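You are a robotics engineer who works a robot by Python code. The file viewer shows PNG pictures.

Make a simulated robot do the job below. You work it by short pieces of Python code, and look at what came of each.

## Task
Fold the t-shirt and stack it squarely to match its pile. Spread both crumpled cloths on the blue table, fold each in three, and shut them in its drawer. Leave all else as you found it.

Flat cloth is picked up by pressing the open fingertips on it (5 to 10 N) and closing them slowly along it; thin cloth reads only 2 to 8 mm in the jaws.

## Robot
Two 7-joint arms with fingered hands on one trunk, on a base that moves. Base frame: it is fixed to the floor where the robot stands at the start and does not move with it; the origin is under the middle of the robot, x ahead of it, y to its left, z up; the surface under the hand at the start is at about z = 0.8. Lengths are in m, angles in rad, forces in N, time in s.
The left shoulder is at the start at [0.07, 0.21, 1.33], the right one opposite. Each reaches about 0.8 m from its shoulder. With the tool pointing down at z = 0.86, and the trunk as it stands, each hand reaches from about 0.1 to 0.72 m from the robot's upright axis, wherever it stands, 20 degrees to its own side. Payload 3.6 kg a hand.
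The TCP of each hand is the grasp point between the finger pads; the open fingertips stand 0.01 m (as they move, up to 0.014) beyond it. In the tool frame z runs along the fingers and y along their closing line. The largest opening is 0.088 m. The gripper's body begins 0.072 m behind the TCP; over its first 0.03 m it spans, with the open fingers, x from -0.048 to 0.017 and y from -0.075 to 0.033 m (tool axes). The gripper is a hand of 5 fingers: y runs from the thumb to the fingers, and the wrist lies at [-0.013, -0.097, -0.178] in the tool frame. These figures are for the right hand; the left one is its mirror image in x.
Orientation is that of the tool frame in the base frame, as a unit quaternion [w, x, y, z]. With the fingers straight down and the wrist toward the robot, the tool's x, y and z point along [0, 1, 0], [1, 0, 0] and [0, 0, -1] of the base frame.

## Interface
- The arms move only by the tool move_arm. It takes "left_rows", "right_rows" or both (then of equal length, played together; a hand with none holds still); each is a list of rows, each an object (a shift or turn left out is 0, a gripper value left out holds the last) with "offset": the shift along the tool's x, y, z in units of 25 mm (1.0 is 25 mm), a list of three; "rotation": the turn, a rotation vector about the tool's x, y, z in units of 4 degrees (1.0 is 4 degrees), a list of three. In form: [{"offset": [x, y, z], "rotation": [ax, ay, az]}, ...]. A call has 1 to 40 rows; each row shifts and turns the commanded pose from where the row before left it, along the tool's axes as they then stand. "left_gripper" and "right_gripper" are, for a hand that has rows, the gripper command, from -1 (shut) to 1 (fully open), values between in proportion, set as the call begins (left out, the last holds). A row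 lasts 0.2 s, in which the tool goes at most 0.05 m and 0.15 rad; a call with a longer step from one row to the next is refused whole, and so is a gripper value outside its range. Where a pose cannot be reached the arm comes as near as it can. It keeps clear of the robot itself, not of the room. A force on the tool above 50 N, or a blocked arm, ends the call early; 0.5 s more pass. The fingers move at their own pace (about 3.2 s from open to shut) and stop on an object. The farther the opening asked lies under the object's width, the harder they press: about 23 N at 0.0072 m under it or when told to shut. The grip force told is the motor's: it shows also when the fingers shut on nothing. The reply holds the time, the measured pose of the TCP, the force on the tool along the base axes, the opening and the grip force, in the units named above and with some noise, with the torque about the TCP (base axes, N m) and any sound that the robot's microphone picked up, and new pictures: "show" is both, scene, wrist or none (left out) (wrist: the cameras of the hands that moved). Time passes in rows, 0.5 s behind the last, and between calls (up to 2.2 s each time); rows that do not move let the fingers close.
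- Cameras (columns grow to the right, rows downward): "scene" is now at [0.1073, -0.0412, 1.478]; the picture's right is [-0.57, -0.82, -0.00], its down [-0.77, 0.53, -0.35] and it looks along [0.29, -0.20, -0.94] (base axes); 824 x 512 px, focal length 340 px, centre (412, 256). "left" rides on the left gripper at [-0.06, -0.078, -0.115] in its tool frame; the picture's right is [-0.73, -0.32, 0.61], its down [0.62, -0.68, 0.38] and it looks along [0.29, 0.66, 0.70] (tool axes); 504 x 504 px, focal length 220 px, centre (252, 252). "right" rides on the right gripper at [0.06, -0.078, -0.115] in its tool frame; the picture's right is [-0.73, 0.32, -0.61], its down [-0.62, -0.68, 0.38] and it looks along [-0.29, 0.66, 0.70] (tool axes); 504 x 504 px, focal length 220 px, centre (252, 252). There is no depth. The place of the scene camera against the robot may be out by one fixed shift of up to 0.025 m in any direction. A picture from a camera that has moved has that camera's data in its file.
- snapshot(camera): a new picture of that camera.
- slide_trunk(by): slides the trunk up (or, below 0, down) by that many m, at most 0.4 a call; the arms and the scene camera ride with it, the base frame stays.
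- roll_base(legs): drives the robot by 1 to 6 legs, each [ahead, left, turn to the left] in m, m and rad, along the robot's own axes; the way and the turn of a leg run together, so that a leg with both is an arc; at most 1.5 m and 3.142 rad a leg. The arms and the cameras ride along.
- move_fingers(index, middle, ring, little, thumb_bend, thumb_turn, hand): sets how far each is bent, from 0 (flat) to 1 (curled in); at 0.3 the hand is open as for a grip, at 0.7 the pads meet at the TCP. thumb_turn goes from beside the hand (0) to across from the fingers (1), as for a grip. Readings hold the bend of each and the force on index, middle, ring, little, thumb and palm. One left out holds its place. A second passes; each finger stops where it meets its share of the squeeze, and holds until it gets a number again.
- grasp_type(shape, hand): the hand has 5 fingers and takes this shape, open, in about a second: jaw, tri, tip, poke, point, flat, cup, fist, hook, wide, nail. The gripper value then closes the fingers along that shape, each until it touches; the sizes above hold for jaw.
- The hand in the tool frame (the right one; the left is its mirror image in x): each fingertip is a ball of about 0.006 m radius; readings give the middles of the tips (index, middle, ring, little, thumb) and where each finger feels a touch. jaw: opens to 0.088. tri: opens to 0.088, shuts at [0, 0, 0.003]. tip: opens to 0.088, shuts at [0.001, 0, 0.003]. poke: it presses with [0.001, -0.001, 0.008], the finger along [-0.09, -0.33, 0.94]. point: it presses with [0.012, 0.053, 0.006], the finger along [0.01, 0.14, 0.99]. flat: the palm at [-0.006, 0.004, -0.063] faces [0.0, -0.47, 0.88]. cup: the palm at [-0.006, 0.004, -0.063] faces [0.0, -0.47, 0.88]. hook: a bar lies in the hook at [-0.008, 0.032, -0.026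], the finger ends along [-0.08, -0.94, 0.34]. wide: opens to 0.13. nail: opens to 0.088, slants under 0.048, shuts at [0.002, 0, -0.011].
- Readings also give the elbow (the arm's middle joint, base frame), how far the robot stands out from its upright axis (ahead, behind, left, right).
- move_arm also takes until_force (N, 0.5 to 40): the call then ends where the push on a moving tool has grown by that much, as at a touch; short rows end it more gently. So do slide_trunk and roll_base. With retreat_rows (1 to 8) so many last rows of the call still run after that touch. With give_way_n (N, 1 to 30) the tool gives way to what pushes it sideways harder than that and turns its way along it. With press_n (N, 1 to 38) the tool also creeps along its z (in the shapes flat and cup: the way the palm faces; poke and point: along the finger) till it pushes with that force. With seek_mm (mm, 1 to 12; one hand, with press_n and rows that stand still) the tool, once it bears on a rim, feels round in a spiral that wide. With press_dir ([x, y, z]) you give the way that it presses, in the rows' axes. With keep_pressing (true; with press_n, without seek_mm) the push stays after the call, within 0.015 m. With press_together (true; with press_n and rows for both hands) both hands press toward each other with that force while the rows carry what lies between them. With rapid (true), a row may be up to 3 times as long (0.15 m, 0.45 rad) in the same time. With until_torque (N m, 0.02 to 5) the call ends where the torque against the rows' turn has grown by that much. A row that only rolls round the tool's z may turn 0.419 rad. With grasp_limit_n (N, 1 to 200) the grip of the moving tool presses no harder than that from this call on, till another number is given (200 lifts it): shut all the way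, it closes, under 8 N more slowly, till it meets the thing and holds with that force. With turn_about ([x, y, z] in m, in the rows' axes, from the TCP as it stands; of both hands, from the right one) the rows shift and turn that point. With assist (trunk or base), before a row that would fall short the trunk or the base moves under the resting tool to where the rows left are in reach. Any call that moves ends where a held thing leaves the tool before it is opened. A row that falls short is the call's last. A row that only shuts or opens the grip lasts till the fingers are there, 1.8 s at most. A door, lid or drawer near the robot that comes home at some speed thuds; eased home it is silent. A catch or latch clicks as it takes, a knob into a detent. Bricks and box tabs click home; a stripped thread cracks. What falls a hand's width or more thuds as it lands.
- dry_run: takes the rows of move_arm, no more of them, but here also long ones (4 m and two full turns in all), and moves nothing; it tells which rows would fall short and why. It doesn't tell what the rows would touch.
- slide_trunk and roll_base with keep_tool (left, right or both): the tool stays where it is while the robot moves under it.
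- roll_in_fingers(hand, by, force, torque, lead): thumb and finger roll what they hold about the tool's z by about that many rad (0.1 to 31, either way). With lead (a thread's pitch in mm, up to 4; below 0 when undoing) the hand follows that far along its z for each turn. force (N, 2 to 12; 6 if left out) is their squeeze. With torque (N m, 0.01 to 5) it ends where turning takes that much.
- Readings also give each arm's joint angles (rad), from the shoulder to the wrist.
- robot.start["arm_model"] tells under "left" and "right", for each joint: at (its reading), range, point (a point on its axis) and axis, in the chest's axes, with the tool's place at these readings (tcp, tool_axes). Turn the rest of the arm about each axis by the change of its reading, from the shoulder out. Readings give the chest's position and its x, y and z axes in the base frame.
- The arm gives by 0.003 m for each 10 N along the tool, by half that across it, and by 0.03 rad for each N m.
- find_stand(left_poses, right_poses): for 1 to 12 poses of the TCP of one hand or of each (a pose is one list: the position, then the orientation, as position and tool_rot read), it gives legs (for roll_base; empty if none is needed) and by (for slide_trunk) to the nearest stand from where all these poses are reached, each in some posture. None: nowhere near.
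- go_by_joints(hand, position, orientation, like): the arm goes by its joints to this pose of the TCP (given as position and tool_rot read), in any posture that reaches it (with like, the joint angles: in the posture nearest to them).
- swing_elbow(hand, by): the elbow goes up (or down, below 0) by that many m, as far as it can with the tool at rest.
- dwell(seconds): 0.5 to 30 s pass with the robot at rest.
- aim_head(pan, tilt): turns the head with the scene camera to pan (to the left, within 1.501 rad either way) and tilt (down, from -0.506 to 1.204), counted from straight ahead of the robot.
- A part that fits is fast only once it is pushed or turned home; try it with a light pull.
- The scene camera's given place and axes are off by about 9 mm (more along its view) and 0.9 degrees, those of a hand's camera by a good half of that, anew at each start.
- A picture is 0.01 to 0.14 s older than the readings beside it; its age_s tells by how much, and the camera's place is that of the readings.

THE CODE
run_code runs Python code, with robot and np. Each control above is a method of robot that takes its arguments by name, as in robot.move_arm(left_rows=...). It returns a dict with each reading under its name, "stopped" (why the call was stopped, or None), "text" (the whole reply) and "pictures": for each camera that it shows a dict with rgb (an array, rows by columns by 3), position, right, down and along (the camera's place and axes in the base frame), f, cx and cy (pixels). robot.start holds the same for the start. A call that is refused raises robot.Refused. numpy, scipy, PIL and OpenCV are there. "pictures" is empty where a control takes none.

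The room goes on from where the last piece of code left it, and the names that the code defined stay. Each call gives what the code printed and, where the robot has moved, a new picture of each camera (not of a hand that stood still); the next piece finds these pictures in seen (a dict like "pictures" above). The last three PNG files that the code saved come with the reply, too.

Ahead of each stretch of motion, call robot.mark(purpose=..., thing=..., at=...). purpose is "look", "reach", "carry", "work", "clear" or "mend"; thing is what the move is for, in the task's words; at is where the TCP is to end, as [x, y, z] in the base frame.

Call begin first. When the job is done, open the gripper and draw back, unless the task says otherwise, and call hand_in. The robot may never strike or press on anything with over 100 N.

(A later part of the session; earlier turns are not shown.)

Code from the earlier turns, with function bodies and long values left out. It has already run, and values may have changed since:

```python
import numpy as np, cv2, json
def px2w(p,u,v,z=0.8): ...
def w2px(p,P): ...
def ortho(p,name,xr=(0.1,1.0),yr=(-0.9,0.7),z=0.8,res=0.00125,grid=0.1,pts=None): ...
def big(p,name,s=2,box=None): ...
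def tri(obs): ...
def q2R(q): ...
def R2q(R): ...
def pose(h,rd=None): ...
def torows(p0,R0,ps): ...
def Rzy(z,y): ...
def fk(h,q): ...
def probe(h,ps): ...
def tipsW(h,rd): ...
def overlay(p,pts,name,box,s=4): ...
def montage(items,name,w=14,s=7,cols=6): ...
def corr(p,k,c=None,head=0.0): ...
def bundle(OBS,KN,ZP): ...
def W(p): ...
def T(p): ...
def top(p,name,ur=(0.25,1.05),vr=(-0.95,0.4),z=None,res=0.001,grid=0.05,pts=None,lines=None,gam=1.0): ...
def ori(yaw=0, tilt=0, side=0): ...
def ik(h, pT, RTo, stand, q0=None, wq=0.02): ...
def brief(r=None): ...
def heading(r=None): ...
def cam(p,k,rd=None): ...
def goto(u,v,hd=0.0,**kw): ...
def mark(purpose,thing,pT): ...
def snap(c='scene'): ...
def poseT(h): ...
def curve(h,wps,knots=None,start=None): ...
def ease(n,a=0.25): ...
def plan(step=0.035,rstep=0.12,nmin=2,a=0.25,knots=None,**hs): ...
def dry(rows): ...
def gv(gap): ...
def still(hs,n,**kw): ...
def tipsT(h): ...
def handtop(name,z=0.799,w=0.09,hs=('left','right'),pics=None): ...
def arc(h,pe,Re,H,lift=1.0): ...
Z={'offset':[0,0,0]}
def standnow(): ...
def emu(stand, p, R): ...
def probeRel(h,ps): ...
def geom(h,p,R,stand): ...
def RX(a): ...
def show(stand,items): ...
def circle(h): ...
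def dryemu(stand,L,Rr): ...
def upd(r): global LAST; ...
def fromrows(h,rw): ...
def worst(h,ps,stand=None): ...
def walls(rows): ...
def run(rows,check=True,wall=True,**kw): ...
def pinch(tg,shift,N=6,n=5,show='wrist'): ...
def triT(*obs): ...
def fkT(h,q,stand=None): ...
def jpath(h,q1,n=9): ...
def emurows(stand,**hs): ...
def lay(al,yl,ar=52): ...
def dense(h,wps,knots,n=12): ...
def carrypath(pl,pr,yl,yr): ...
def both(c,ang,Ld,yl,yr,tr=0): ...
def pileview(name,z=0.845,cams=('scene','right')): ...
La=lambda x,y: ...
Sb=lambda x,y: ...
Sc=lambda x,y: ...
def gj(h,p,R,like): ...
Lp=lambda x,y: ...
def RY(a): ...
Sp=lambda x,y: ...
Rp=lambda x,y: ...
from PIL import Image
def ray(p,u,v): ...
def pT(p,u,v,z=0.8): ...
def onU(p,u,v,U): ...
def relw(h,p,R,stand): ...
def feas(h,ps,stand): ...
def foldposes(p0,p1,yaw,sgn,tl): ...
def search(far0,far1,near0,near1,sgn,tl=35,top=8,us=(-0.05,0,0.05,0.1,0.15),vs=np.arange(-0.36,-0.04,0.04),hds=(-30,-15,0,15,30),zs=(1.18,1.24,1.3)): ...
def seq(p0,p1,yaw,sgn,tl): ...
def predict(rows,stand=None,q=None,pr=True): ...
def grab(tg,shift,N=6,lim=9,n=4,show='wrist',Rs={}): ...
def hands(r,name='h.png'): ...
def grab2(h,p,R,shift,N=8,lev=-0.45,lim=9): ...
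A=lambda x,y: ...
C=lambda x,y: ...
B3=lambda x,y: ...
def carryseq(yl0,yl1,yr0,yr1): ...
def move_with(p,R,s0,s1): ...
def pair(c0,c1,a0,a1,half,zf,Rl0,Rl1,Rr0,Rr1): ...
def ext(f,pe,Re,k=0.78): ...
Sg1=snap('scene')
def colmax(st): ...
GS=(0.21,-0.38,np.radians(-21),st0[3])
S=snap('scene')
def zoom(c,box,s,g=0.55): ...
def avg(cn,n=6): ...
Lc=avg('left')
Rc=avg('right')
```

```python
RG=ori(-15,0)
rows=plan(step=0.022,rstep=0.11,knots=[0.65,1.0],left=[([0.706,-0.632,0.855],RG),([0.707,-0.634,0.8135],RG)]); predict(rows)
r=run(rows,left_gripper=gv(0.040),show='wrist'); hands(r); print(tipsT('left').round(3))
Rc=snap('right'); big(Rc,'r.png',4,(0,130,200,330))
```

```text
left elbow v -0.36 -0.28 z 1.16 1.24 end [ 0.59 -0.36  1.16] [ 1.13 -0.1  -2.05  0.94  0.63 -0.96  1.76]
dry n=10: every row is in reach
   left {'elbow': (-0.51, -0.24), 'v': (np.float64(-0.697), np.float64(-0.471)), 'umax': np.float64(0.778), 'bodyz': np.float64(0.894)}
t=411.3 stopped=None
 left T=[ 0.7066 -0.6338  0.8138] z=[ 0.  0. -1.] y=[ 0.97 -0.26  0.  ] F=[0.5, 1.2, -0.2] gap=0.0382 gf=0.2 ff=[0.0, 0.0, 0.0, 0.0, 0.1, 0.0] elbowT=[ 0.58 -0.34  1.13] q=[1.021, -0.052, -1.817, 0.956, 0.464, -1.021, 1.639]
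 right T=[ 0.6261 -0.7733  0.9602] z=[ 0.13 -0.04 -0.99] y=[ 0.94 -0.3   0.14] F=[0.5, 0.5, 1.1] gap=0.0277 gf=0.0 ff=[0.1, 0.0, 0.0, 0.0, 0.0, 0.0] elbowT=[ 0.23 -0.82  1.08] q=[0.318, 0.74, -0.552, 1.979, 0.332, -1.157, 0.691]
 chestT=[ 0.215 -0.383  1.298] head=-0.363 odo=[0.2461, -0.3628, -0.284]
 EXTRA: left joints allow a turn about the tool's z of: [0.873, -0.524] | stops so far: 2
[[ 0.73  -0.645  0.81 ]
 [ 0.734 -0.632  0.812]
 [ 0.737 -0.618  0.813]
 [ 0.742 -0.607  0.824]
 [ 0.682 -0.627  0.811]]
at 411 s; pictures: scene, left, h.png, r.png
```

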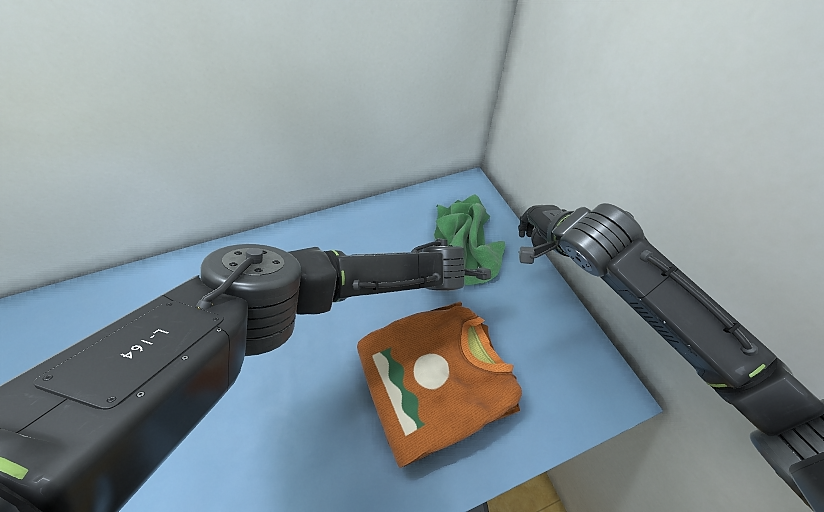

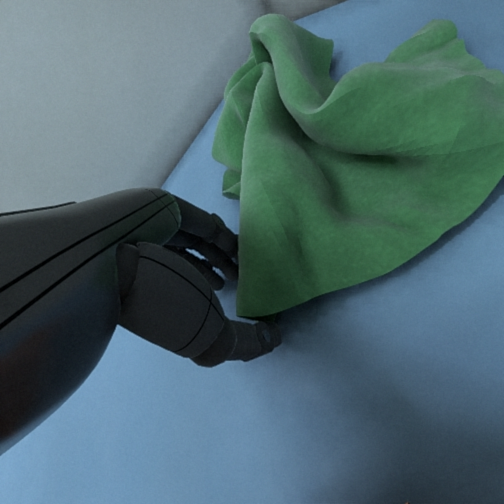

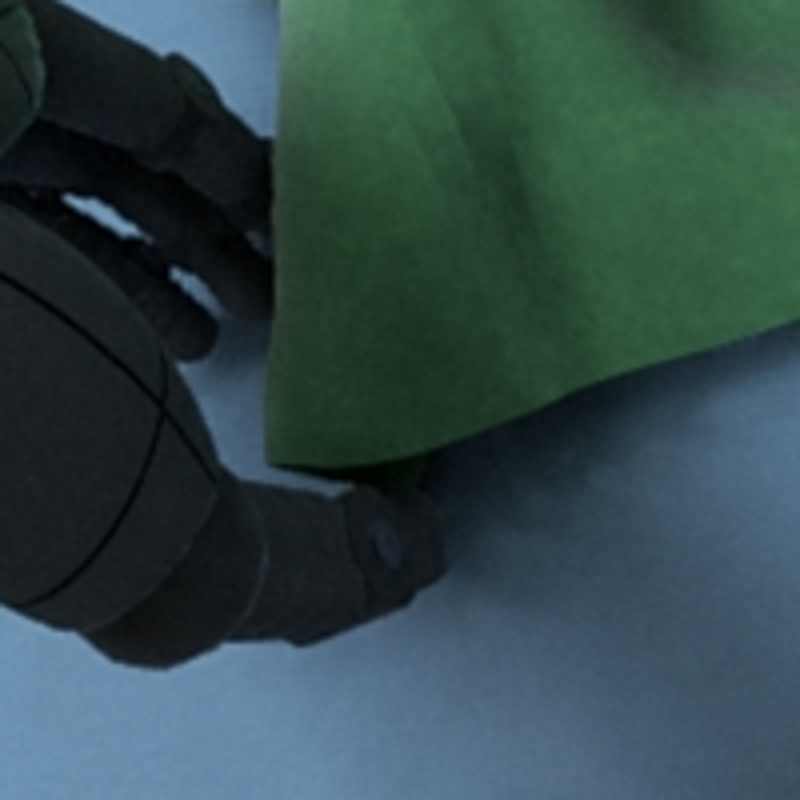

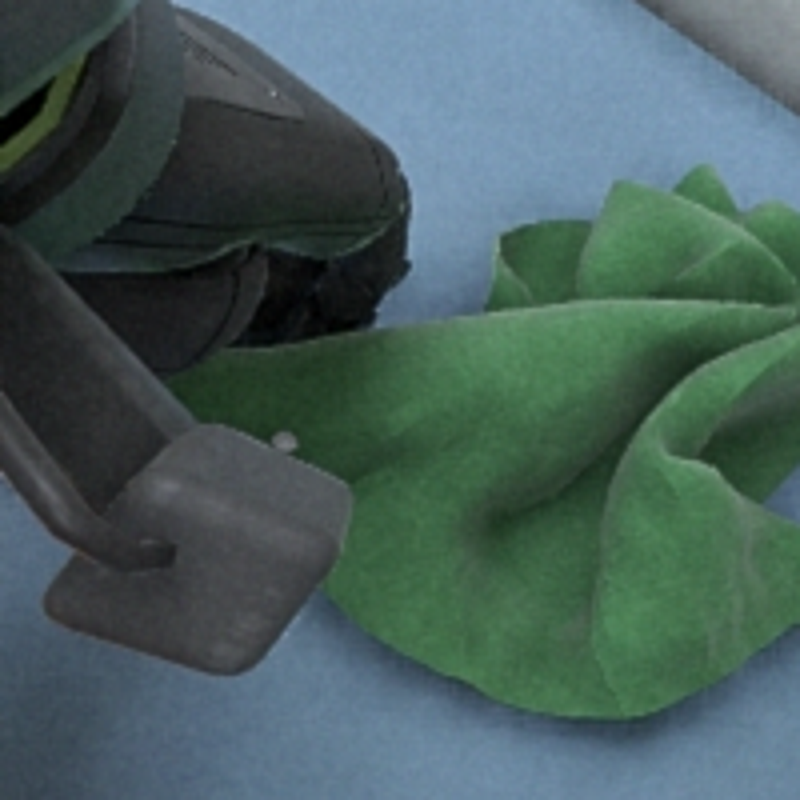

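```python
n=5
r=run({'left_rows':[Z]+[{'offset':[0,0.005/n/0.025,0]}]*n+[Z]*2},check=False,wall=False,press_n=3,grasp_limit_n=10,left_gripper=-1,show='wrist')
hands(r); print(tipsT('left').round(3))
```

```text
left {'elbow': (-0.49, -0.33), 'v': (np.float64(-0.698), np.float64(-0.536)), 'umax': np.float64(0.782), 'bodyz': np.float64(0.894)}
t=414.9 stopped=None
 left T=[ 0.7115 -0.6358  0.8115] z=[-0. -0. -1.] y=[ 0.96 -0.26  0.  ] F=[-0.6, 1.9, 3.5] gap=0.0000 gf=10.0 ff=[0.0, 0.0, 0.1, 0.1, 0.1, 0.1] elbowT=[ 0.57 -0.34  1.13] q=[1.014, -0.068, -1.81, 0.909, 0.468, -0.995, 1.618]
 right T=[ 0.6261 -0.7732  0.9602] z=[ 0.13 -0.04 -0.99] y=[ 0.94 -0.3   0.14] F=[0.4, 0.5, 1.2] gap=0.0277 gf=0.0 ff=[0.1, 0.0, 0.1, 0.0, 0.1, 0.0] elbowT=[ 0.23 -0.82  1.08] q=[0.319, 0.74, -0.552, 1.977, 0.332, -1.157, 0.691]
 chestT=[ 0.215 -0.382  1.298] head=-0.363 odo=[0.2461, -0.3628, -0.284]
 EXTRA: left joints allow a turn about the tool's z of: [0.873, -0.349] | stops so far: 2
[[ 0.707 -0.642  0.81 ]
 [ 0.718 -0.627  0.808]
 [ 0.715 -0.613  0.81 ]
 [ 0.721 -0.602  0.822]
 [ 0.708 -0.632  0.809]]
at 415 s; pictures: scene, left, h.png
```

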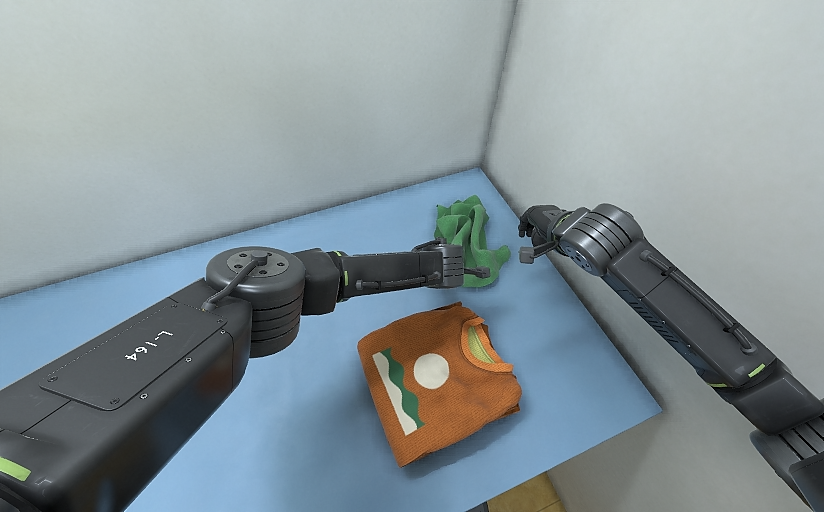

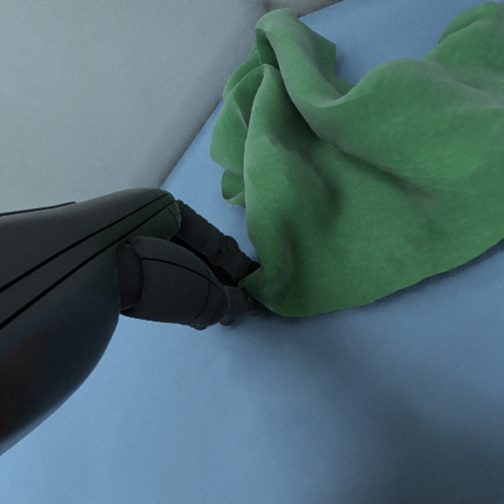

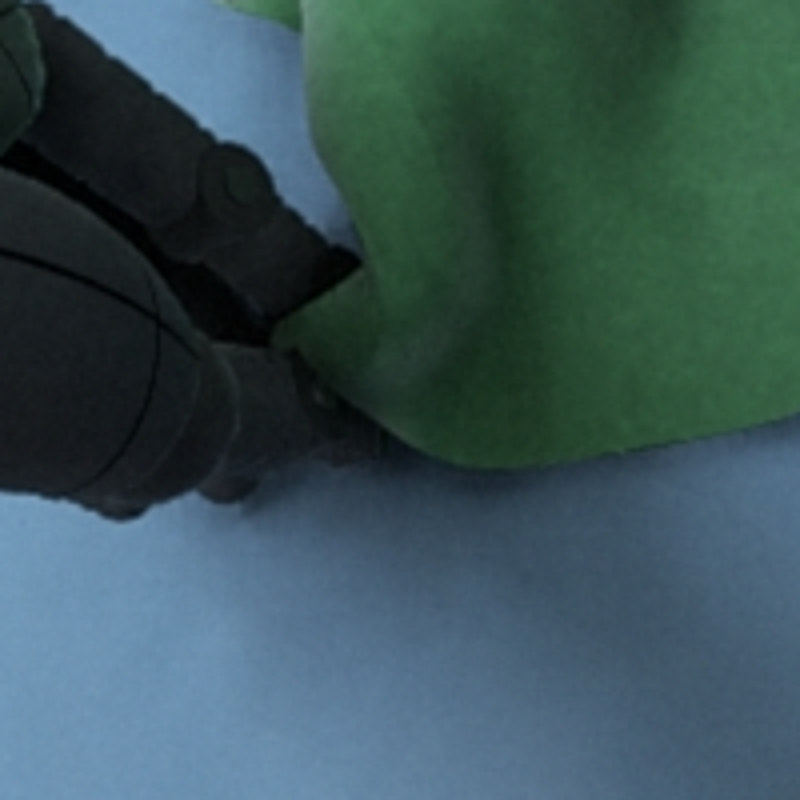

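```python
mark('work','green cloth',[0.71,-0.46,0.84])
rows=plan(step=0.022,knots=[0.25,1.0],left=[([0.712,-0.605,0.830],ori(-17,4)),([0.712,-0.455,0.842],ori(-25,15))]); predict(rows)
r=run(rows,show='both'); hands(r)
S=cam(r['pictures']['scene'],'S'); Rc=snap('right'); big(Rc,'r.png',2.5,(0,60,400,440))
top(S,'t.png',ur=(0.6,0.96),vr=(-0.9,-0.4),z=0.808,res=0.0004,grid=0.05,gam=0.8)
```

```text
left elbow v -0.34 -0.15 z 1.13 1.16 end [ 0.62 -0.15  1.16] [ 1.06  0.6  -1.99  1.75 -0.12 -1.09  1.92]
dry n=13: every row is in reach
   left {'elbow': (-0.5, -0.11), 'v': (np.float64(-0.694), np.float64(-0.324)), 'umax': np.float64(0.785), 'bodyz': np.float64(0.893)}
t=418.1 stopped=None
 left T=[ 0.7113 -0.4543  0.841 ] z=[ 0.24 -0.11 -0.97] y=[ 0.88 -0.41  0.26] F=[0.8, 0.6, -1.3] gap=0.0000 gf=10.2 ff=[0.0, 0.1, 0.0, 0.1, 0.0, 0.1] elbowT=[ 0.61 -0.14  1.14] q=[0.984, 0.63, -1.895, 1.759, -0.147, -1.084, 1.848]
 right T=[ 0.6264 -0.7727  0.9602] z=[ 0.13 -0.04 -0.99] y=[ 0.94 -0.3   0.14] F=[0.6, 0.4, 1.2] gap=0.0277 gf=0.1 ff=[0.0, 0.1, 0.0, 0.1, 0.0, 0.0] elbowT=[ 0.23 -0.82  1.08] q=[0.319, 0.74, -0.552, 1.977, 0.333, -1.157, 0.691]
 chestT=[ 0.215 -0.381  1.298] head=-0.363 odo=[0.2461, -0.3628, -0.284]
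 EXTRA: left joints allow a turn about the tool's z of: [5.934, -0.349] | stops so far: 2
at 418 s; pictures: scene, left, h.png, r.png, t.png
```

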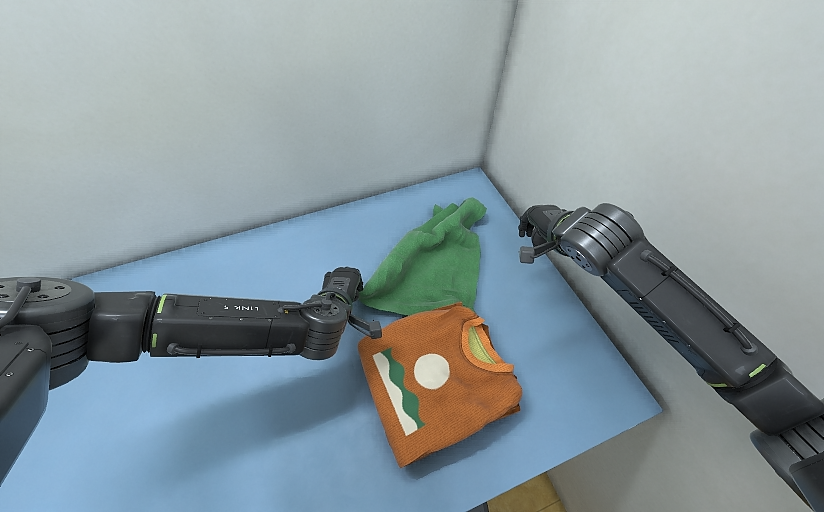

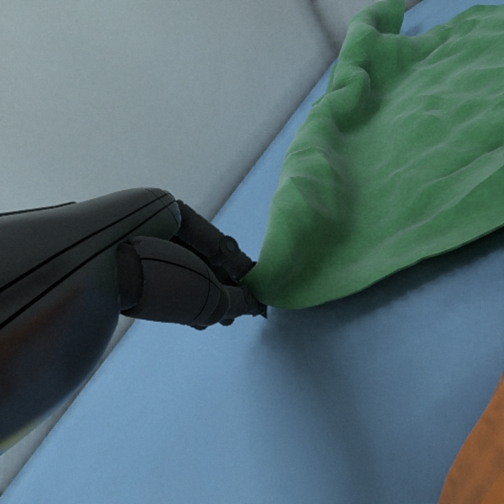

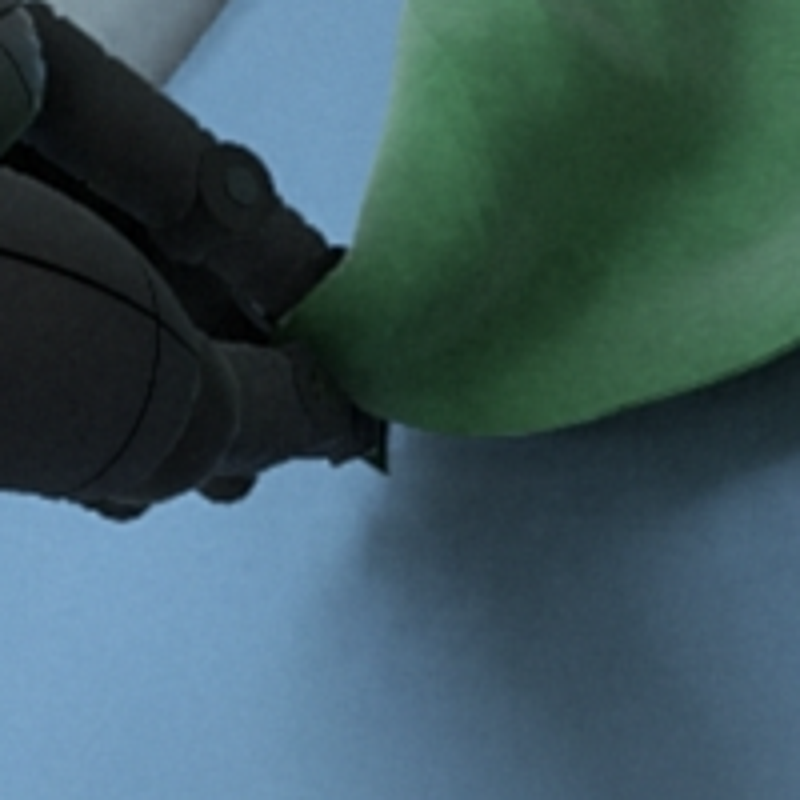

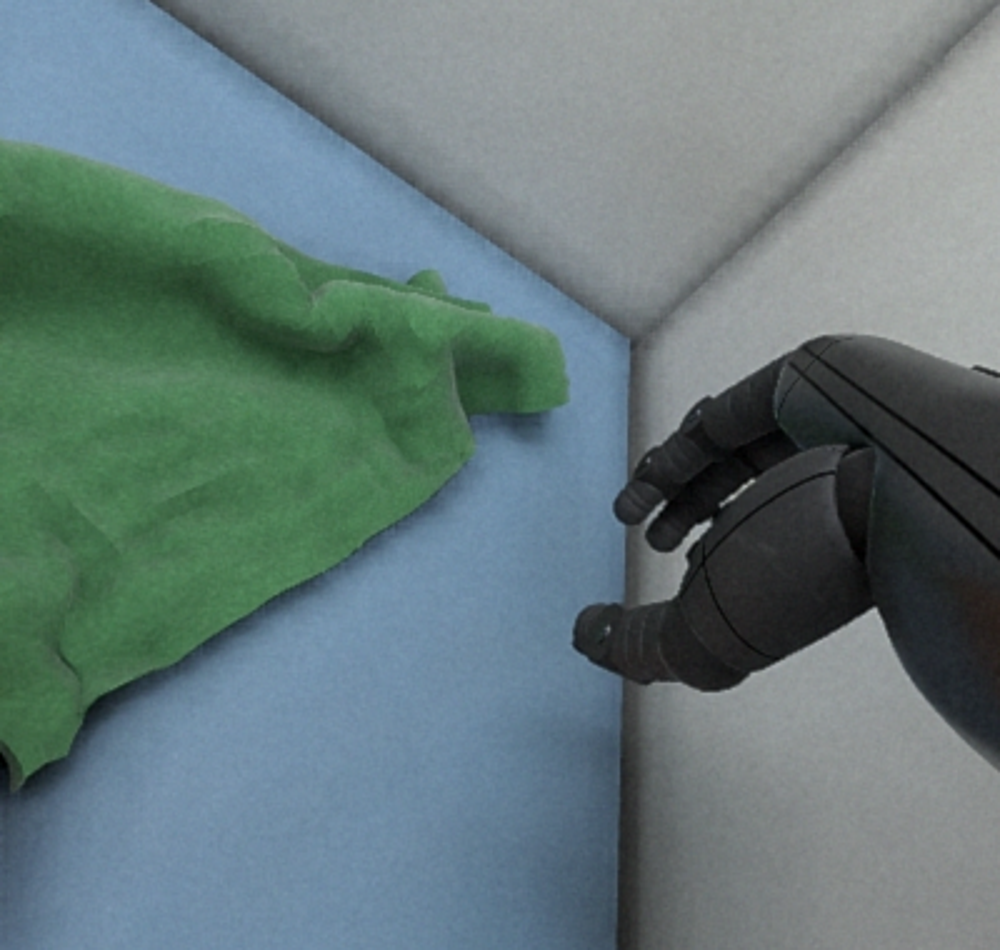

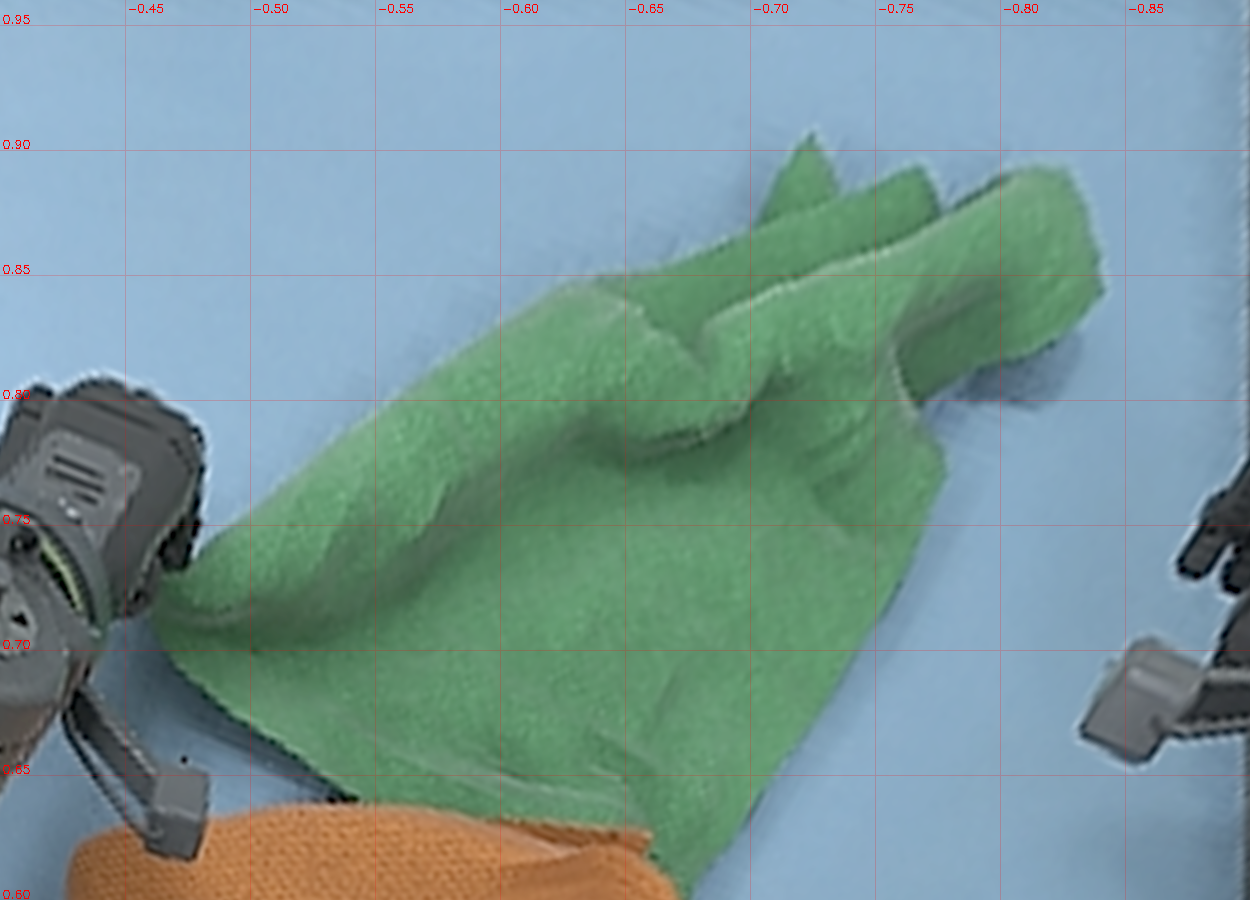

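```python
rows=plan(step=0.022,left=[([0.865,-0.335,0.865],ori(-12,22))]); predict(rows)
r=run(rows,show='both')
S=cam(r['pictures']['scene'],'S'); Rc=snap('right'); big(Rc,'r.png',2.5,(0,60,400,440))
top(S,'t.png',ur=(0.55,0.98),vr=(-0.9,-0.25),z=0.808,res=0.0005,grid=0.05,gam=0.8)
```

```text
left elbow v -0.13 -0.09 z 1.14 1.18 end [ 0.61 -0.09  1.18] [ 1.05  0.82 -1.83  1.5  -0.19 -0.83  1.97]
dry n=12: every row is in reach
   left {'elbow': (-0.49, -0.07), 'v': (np.float64(-0.493), np.float64(-0.23)), 'umax': np.float64(0.929), 'bodyz': np.float64(0.899)}
t=421.7 stopped=None
 left T=[ 0.8649 -0.334   0.864 ] z=[ 0.37 -0.08 -0.93] y=[ 0.91 -0.19  0.37] F=[0.9, 0.6, -1.5] gap=0.0000 gf=9.9 ff=[0.0, 0.0, 0.0, 0.0, 0.0, 0.1] elbowT=[ 0.61 -0.09  1.18] q=[1.052, 0.819, -1.838, 1.496, -0.194, -0.834, 1.991]
 right T=[ 0.6265 -0.7722  0.9603] z=[ 0.13 -0.04 -0.99] y=[ 0.94 -0.3   0.14] F=[0.6, 0.7, 1.5] gap=0.0277 gf=0.0 ff=[0.0, 0.1, 0.1, 0.0, 0.0, 0.1] elbowT=[ 0.23 -0.82  1.08] q=[0.319, 0.74, -0.552, 1.977, 0.332, -1.157, 0.691]
 chestT=[ 0.216 -0.381  1.298] head=-0.363 odo=[0.2461, -0.3628, -0.284]
 EXTRA: left joints allow a turn about the tool's z of: [5.76, -1.92] | stops so far: 2
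at 422 s; pictures: scene, left, r.png, t.png
```

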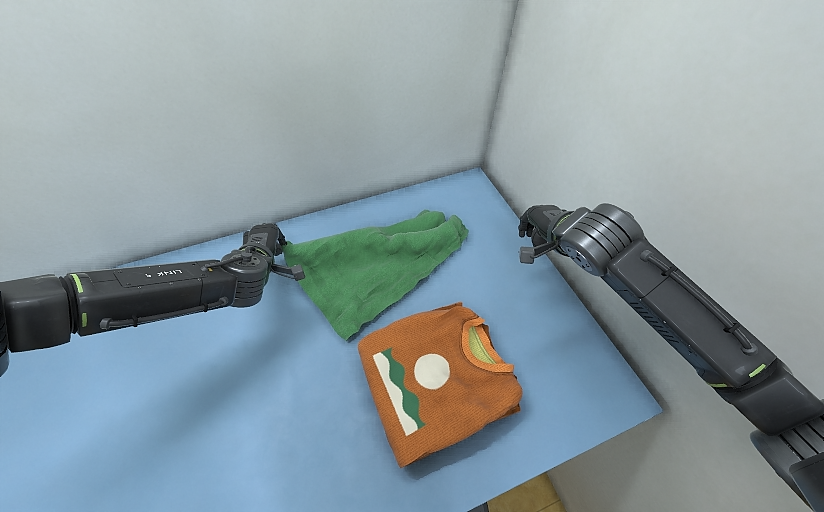

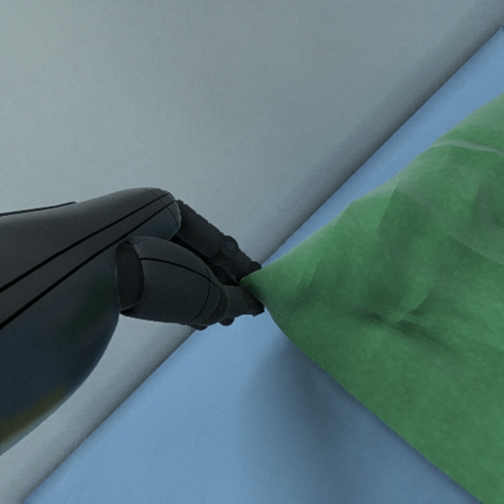

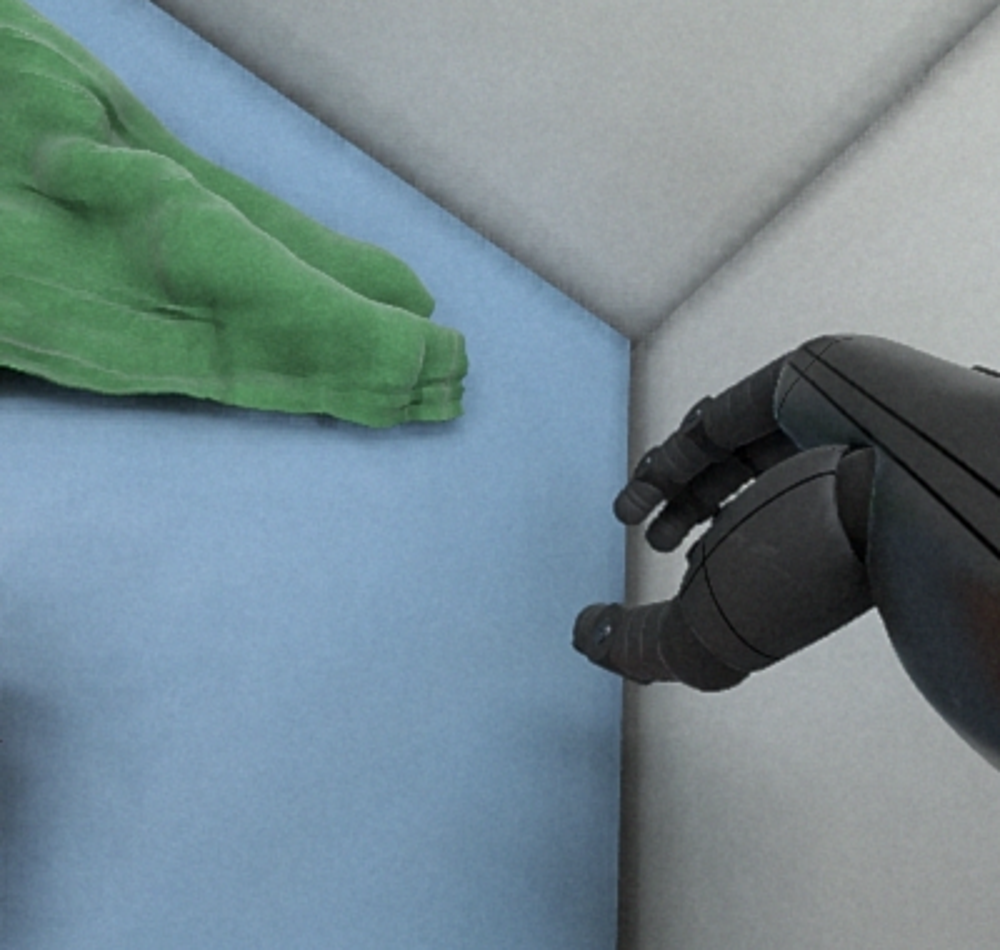

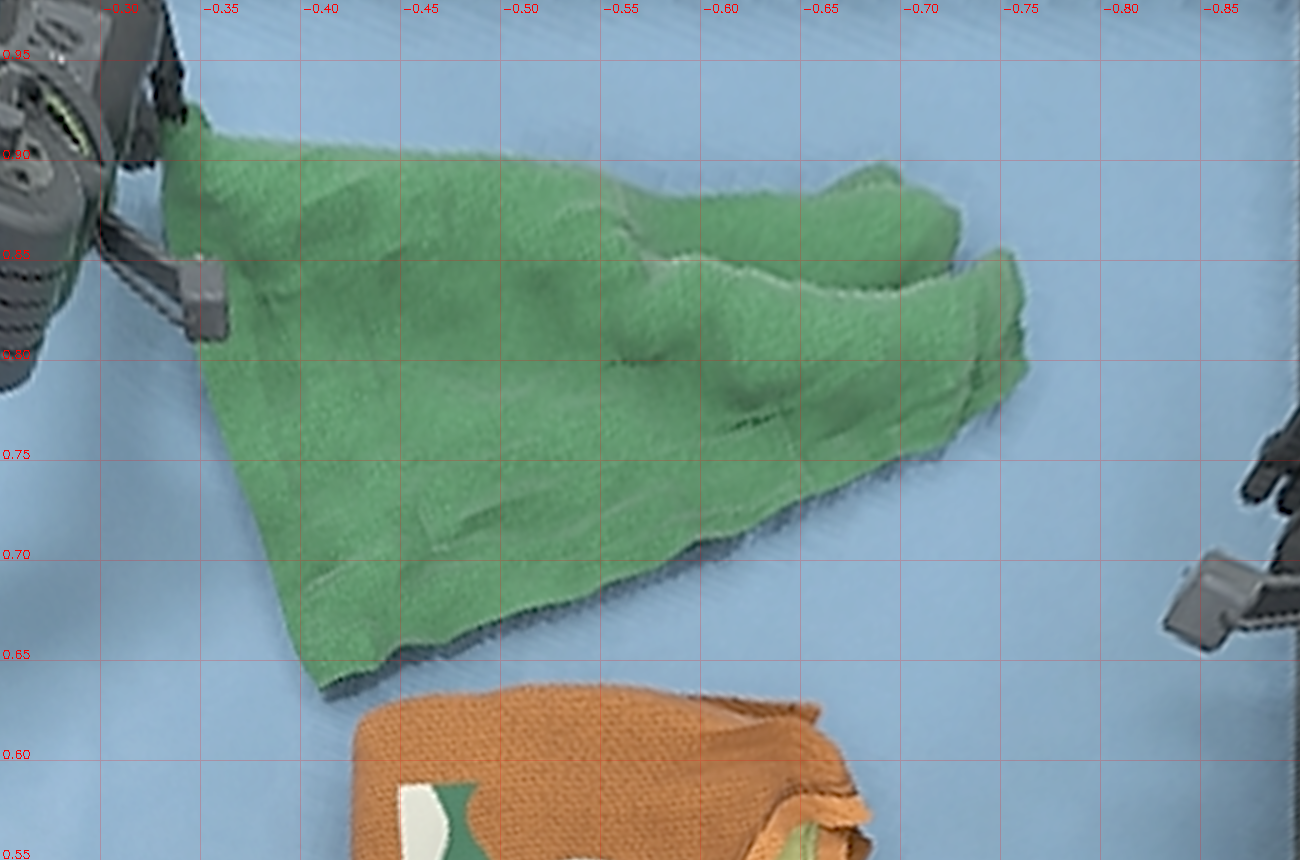

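```python
mark('reach','green cloth',[0.661,-0.422,0.812])
RG2=ori(-20,-3)
rows=plan(step=0.035,knots=[0.45,0.8,1.0],right=[([0.64,-0.58,0.945],ori(-18,4)),([0.658,-0.44,0.895],RG2),([0.662,-0.421,0.840],RG2)]); predict(rows)
r=run(rows,show='wrist',right_gripper=gv(0.028))
handtop('h.png',z=0.805,w=0.07,pics=r['pictures'],hs=('right',))
```

```text
right elbow v -0.82 -0.64 z 1.05 1.21 end [ 0.47 -0.64  1.15] [ 1.11 -0.09 -1.99  1.36  0.53 -1.25  1.86]
dry n=18: every row is in reach
   right {'elbow': (-0.89, -0.33), 'v': (np.float64(-0.829), np.float64(-0.315)), 'umax': np.float64(0.725), 'bodyz': np.float64(0.924)}
Traceback (most recent call last):
  File "code154", line 4, in <module>
    r=run(rows,show='wrist',right_gripper=gv(0.028))
  File "code29", line 26, in run
    if not walls(rows) and wall: raise RuntimeError('may touch a wall')
                                 ^^^^^^^^^^^^^^^^^^^^^^^^^^^^^^^^^^^^^^
RuntimeError: may touch a wall
at 422 s; pictures: scene
```

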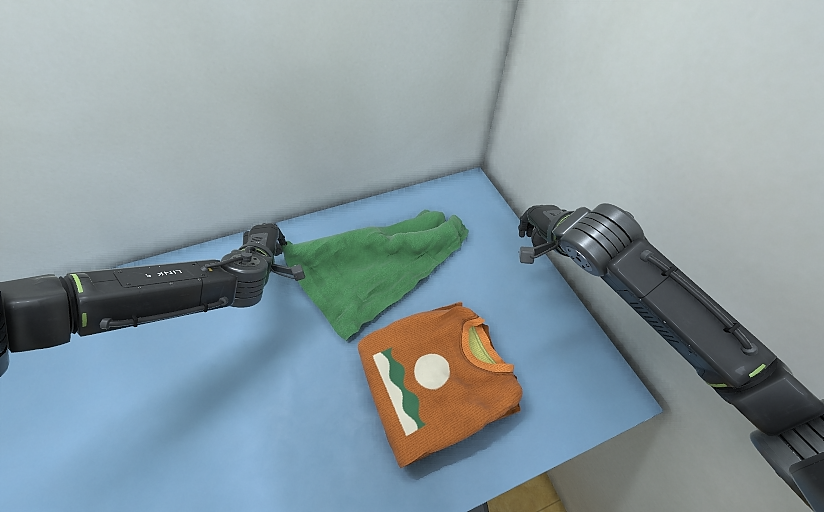

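```python
r=run(rows,wall=False,show='wrist',right_gripper=gv(0.028))
handtop('h.png',z=0.805,w=0.07,pics=r['pictures'],hs=('right',))
```

```text
dry n=18: every row is in reach
   right {'elbow': (-0.89, -0.33), 'v': (np.float64(-0.829), np.float64(-0.315)), 'umax': np.float64(0.725), 'bodyz': np.float64(0.924)}
t=426.6 stopped=None
 left T=[ 0.8649 -0.3342  0.8638] z=[ 0.37 -0.08 -0.93] y=[ 0.91 -0.19  0.37] F=[0.6, 0.8, -1.5] gap=0.0000 gf=10.5 ff=[0.0, 0.1, 0.1, 0.0, 0.1, 0.0] elbowT=[ 0.61 -0.09  1.18] q=[1.052, 0.817, -1.838, 1.499, -0.194, -0.838, 1.99]
 right T=[ 0.6614 -0.4219  0.8405] z=[-0.05  0.02 -1.  ] y=[ 0.94 -0.34 -0.05] F=[0.9, 1.4, 1.4] gap=0.0277 gf=0.0 ff=[0.0, 0.1, 0.0, 0.0, 0.0, 0.1] elbowT=[ 0.45 -0.65  1.12] q=[0.988, -0.042, -1.826, 1.372, 0.4, -1.321, 1.737]
 chestT=[ 0.217 -0.38   1.298] head=-0.363 odo=[0.2461, -0.3628, -0.284]
 EXTRA: right joints allow a turn about the tool's z of: [0.524, -1.222] | stops so far: 2
at 427 s; pictures: scene, right, h.png
```

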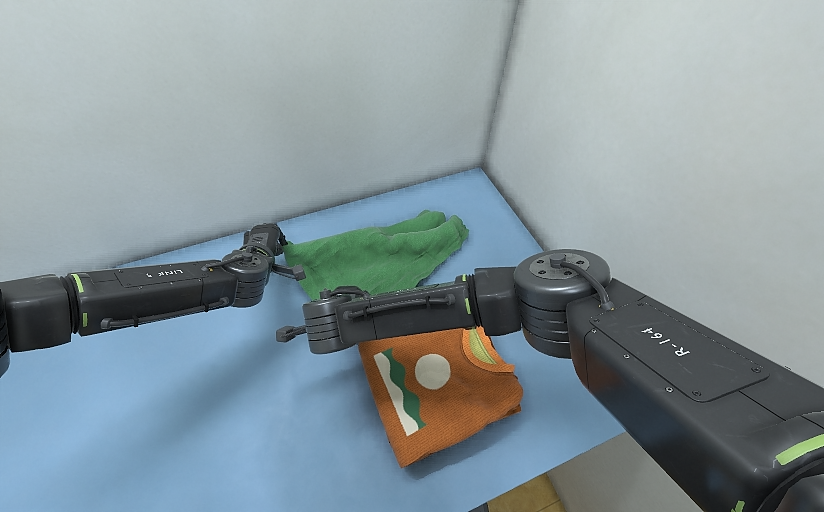

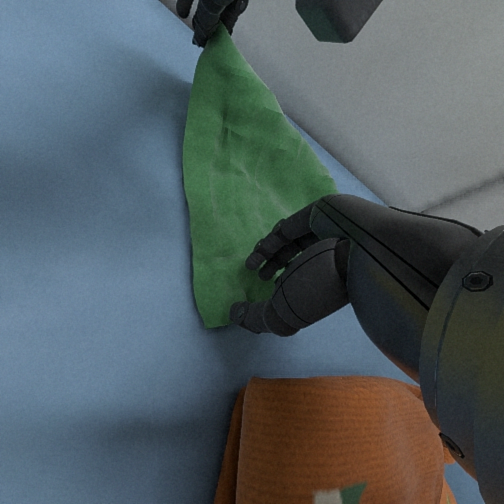

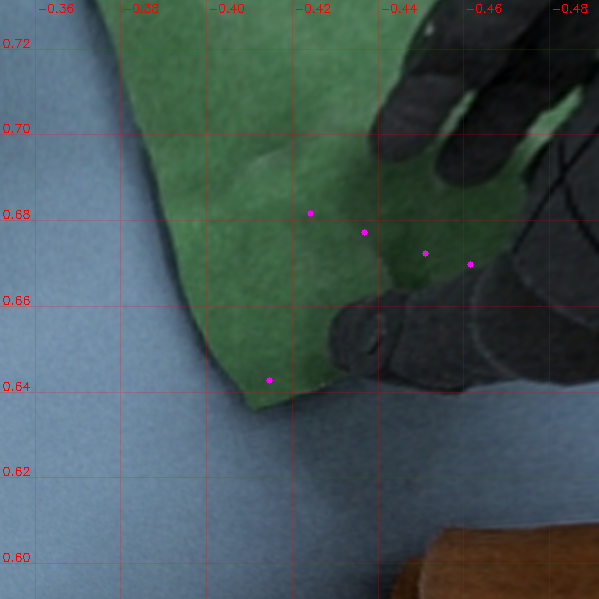

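```python
r=grab2('right',[0.661,-0.419,0.8135],ori(-20,-3.5),0.008)
```

```text
dry n=3: every row is in reach
   right {'elbow': (-0.65, -0.35), 'v': (np.float64(-0.487), np.float64(-0.313)), 'umax': np.float64(0.724), 'bodyz': np.float64(0.898)}
t=427.8 stopped=None
 left T=[ 0.8649 -0.3341  0.8638] z=[ 0.37 -0.08 -0.93] y=[ 0.91 -0.19  0.37] F=[0.8, 0.9, -1.4] gap=0.0000 gf=9.6 ff=[0.1, 0.0, 0.1, 0.0, 0.0, 0.1] elbowT=[ 0.61 -0.09  1.18] q=[1.052, 0.819, -1.838, 1.499, -0.192, -0.838, 1.99]
 right T=[ 0.6619 -0.4189  0.8139] z=[-0.06  0.02 -1.  ] y=[ 0.94 -0.34 -0.06] F=[0.8, 0.8, 1.8] gap=0.0277 gf=0.0 ff=[0.0, 0.0, 0.0, 0.0, 0.0, 0.0] elbowT=[ 0.44 -0.64  1.1 ] q=[0.885, -0.063, -1.761, 1.264, 0.318, -1.276, 1.667]
 chestT=[ 0.217 -0.379  1.298] head=-0.363 odo=[0.2461, -0.3628, -0.284]
 EXTRA: right joints allow a turn about the tool's z of: [0.524, -1.047] | stops so far: 2
   right {'elbow': (-0.64, -0.36), 'v': (np.float64(-0.485), np.float64(-0.313)), 'umax': np.float64(0.725), 'bodyz': np.float64(0.898)}
t=428.6 stopped=None
 left T=[ 0.8648 -0.3341  0.864 ] z=[ 0.37 -0.08 -0.93] y=[ 0.91 -0.19  0.37] F=[0.8, 0.8, -1.4] gap=0.0000 gf=10.1 ff=[0.0, 0.0, 0.0, 0.1, 0.0, 0.1] elbowT=[ 0.61 -0.09  1.18] q=[1.052, 0.819, -1.838, 1.499, -0.192, -0.838, 1.99]
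 right T=[ 0.6619 -0.419   0.8119] z=[-0.06  0.02 -1.  ] y=[ 0.94 -0.34 -0.06] F=[1.6, 0.8, 4.6] gap=0.0279 gf=0.2 ff=[0.1, 0.0, 0.1, 0.0, 0.0, 0.0] elbowT=[ 0.44 -0.64  1.1 ] q=[0.88, -0.065, -1.763, 1.257, 0.312, -1.269, 1.667]
 chestT=[ 0.216 -0.379  1.298] head=-0.363 odo=[0.2461, -0.3628, -0.284]
 EXTRA: right joints allow a turn about the tool's z of: [0.524, -1.047] | stops so far: 2
[[ 0.6822 -0.4213  0.8072]
 [ 0.6776 -0.4341  0.807 ]
 [ 0.6728 -0.4483  0.8116]
 [ 0.6703 -0.4587  0.8215]
 [ 0.6433 -0.4118  0.8118]]
   right {'elbow': (-0.64, -0.36), 'v': (np.float64(-0.487), np.float64(-0.313)), 'umax': np.float64(0.733), 'bodyz': np.float64(0.894)}
t=430.6 stopped=None
 left T=[ 0.8648 -0.3341  0.8638] z=[ 0.37 -0.08 -0.93] y=[ 0.91 -0.19  0.37] F=[0.5, 0.8, -1.7] gap=0.0000 gf=9.6 ff=[0.0, 0.1, 0.0, 0.0, 0.1, 0.0] elbowT=[ 0.61 -0.09  1.18] q=[1.052, 0.817, -1.838, 1.497, -0.192, -0.836, 1.99]
 right T=[ 0.6689 -0.4208  0.8106] z=[-0.03  0.01 -1.  ] y=[ 0.94 -0.34 -0.03] F=[0.6, 1.8, 7.9] gap=0.0000 gf=9.1 ff=[0.0, 0.0, 0.0, 0.0, 0.0, 0.0] elbowT=[ 0.44 -0.63  1.1 ] q=[0.878, -0.073, -1.77, 1.23, 0.281, -1.255, 1.676]
 chestT=[ 0.216 -0.379  1.298] head=-0.363 odo=[0.2461, -0.3628, -0.284]
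 EXTRA: right joints allow a turn about the tool's z of: [0.524, -1.222] | stops so far: 2
[[ 0.6725 -0.4158  0.8073]
 [ 0.6635 -0.4299  0.8081]
 [ 0.6605 -0.4414  0.8106]
 [ 0.6584 -0.4543  0.8208]
 [ 0.6674 -0.4208  0.8071]]
at 431 s; pictures: scene, right, h.png
```

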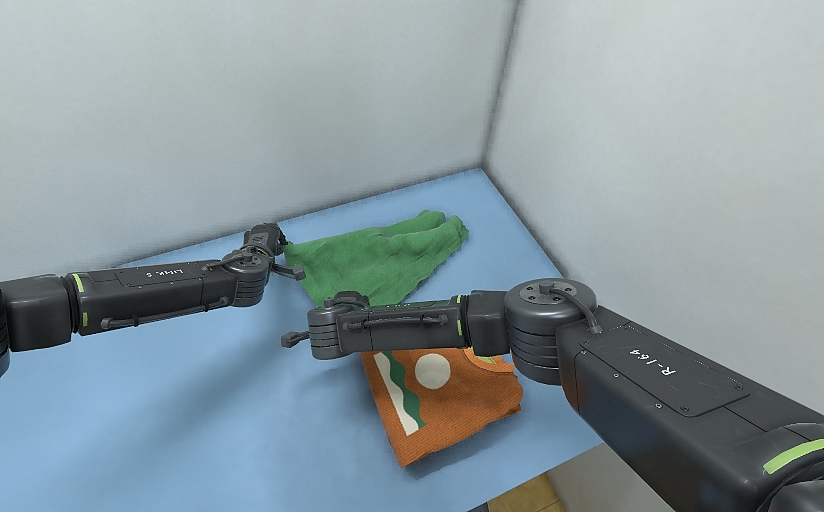

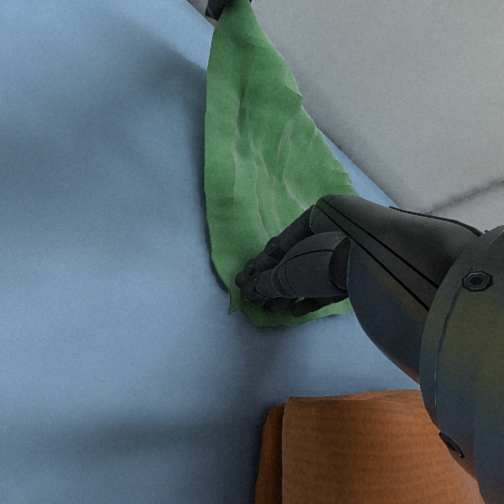

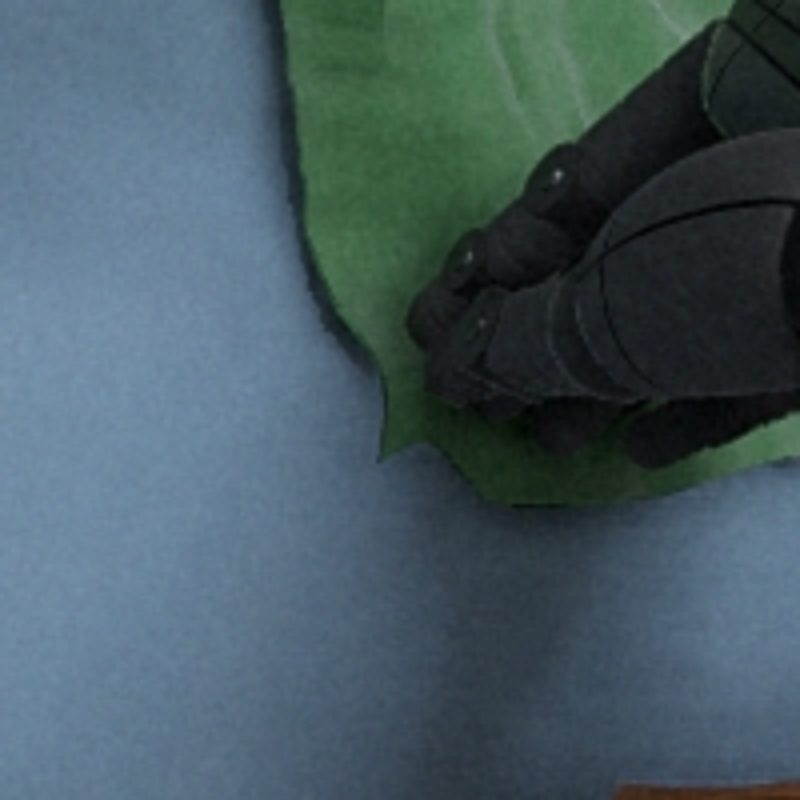

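```python
mark('mend','green cloth',[0.672,-0.42,0.812])
run({'right_rows':[{'offset':[0,0,-0.3]}]},check=False,wall=False)
rows=plan(step=0.005,nmin=5,right=[([0.670,-0.420,0.830],ori(-20,-1))])
r=run(rows,wall=False,show='wrist',right_gripper=gv(0.042))
handtop('h.png',z=0.804,w=0.07,pics=r['pictures'],hs=('right',))
print(tipsT('right')-poseT('right')[0])
```

```text
right {'elbow': (-0.64, -0.36), 'v': (np.float64(-0.486), np.float64(-0.314)), 'umax': np.float64(0.732), 'bodyz': np.float64(0.9)}
t=431.7 stopped=None
 left T=[ 0.8648 -0.3341  0.8641] z=[ 0.37 -0.08 -0.93] y=[ 0.91 -0.19  0.37] F=[1.0, 0.6, -1.2] gap=0.0000 gf=10.1 ff=[0.0, 0.1, 0.1, 0.0, 0.1, 0.0] elbowT=[ 0.61 -0.09  1.18] q=[1.054, 0.819, -1.838, 1.501, -0.192, -0.838, 1.99]
 right T=[ 0.6691 -0.4214  0.816 ] z=[-0.03  0.01 -1.  ] y=[ 0.94 -0.34 -0.03] F=[0.7, 0.7, 1.1] gap=0.0000 gf=9.0 ff=[0.0, 0.0, 0.1, 0.0, 0.0, 0.0] elbowT=[ 0.43 -0.64  1.1 ] q=[0.864, -0.063, -1.733, 1.255, 0.262, -1.279, 1.649]
 chestT=[ 0.216 -0.379  1.298] head=-0.363 odo=[0.2461, -0.3628, -0.284]
 EXTRA: right joints allow a turn about the tool's z of: [0.524, -1.222] | stops so far: 2
dry n=5: every row is in reach
   right {'elbow': (-0.64, -0.35), 'v': (np.float64(-0.487), np.float64(-0.313)), 'umax': np.float64(0.733), 'bodyz': np.float64(0.9)}
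t=433.5 stopped=None
 left T=[ 0.8649 -0.3342  0.8639] z=[ 0.37 -0.08 -0.93] y=[ 0.91 -0.19  0.37] F=[1.3, 0.8, -1.0] gap=0.0000 gf=9.8 ff=[0.1, 0.0, 0.0, 0.1, 0.0, 0.1] elbowT=[ 0.61 -0.09  1.18] q=[1.054, 0.819, -1.838, 1.501, -0.192, -0.838, 1.99]
 right T=[ 0.6692 -0.4201  0.8292] z=[-0.02  0.01 -1.  ] y=[ 0.94 -0.34 -0.02] F=[0.5, 0.6, 1.0] gap=0.0410 gf=0.0 ff=[0.0, 0.0, 0.0, 0.0, 0.0, 0.0] elbowT=[ 0.43 -0.64  1.09] q=[0.836, -0.044, -1.665, 1.307, 0.216, -1.325, 1.609]
 chestT=[ 0.216 -0.38   1.298] head=-0.363 odo=[0.2461, -0.3628, -0.284]
 EXTRA: right joints allow a turn about the tool's z of: [0.524, -1.222] | stops so far: 2
[[ 0.0256011  -0.00429327 -0.00380675]
 [ 0.02287994 -0.01702884 -0.00418171]
 [ 0.01736559 -0.03120688 -0.00121941]
 [ 0.01468329 -0.04303411  0.00951613]
 [-0.02534774  0.00943311 -0.00194893]]
at 433 s; pictures: scene, right, h.png
```

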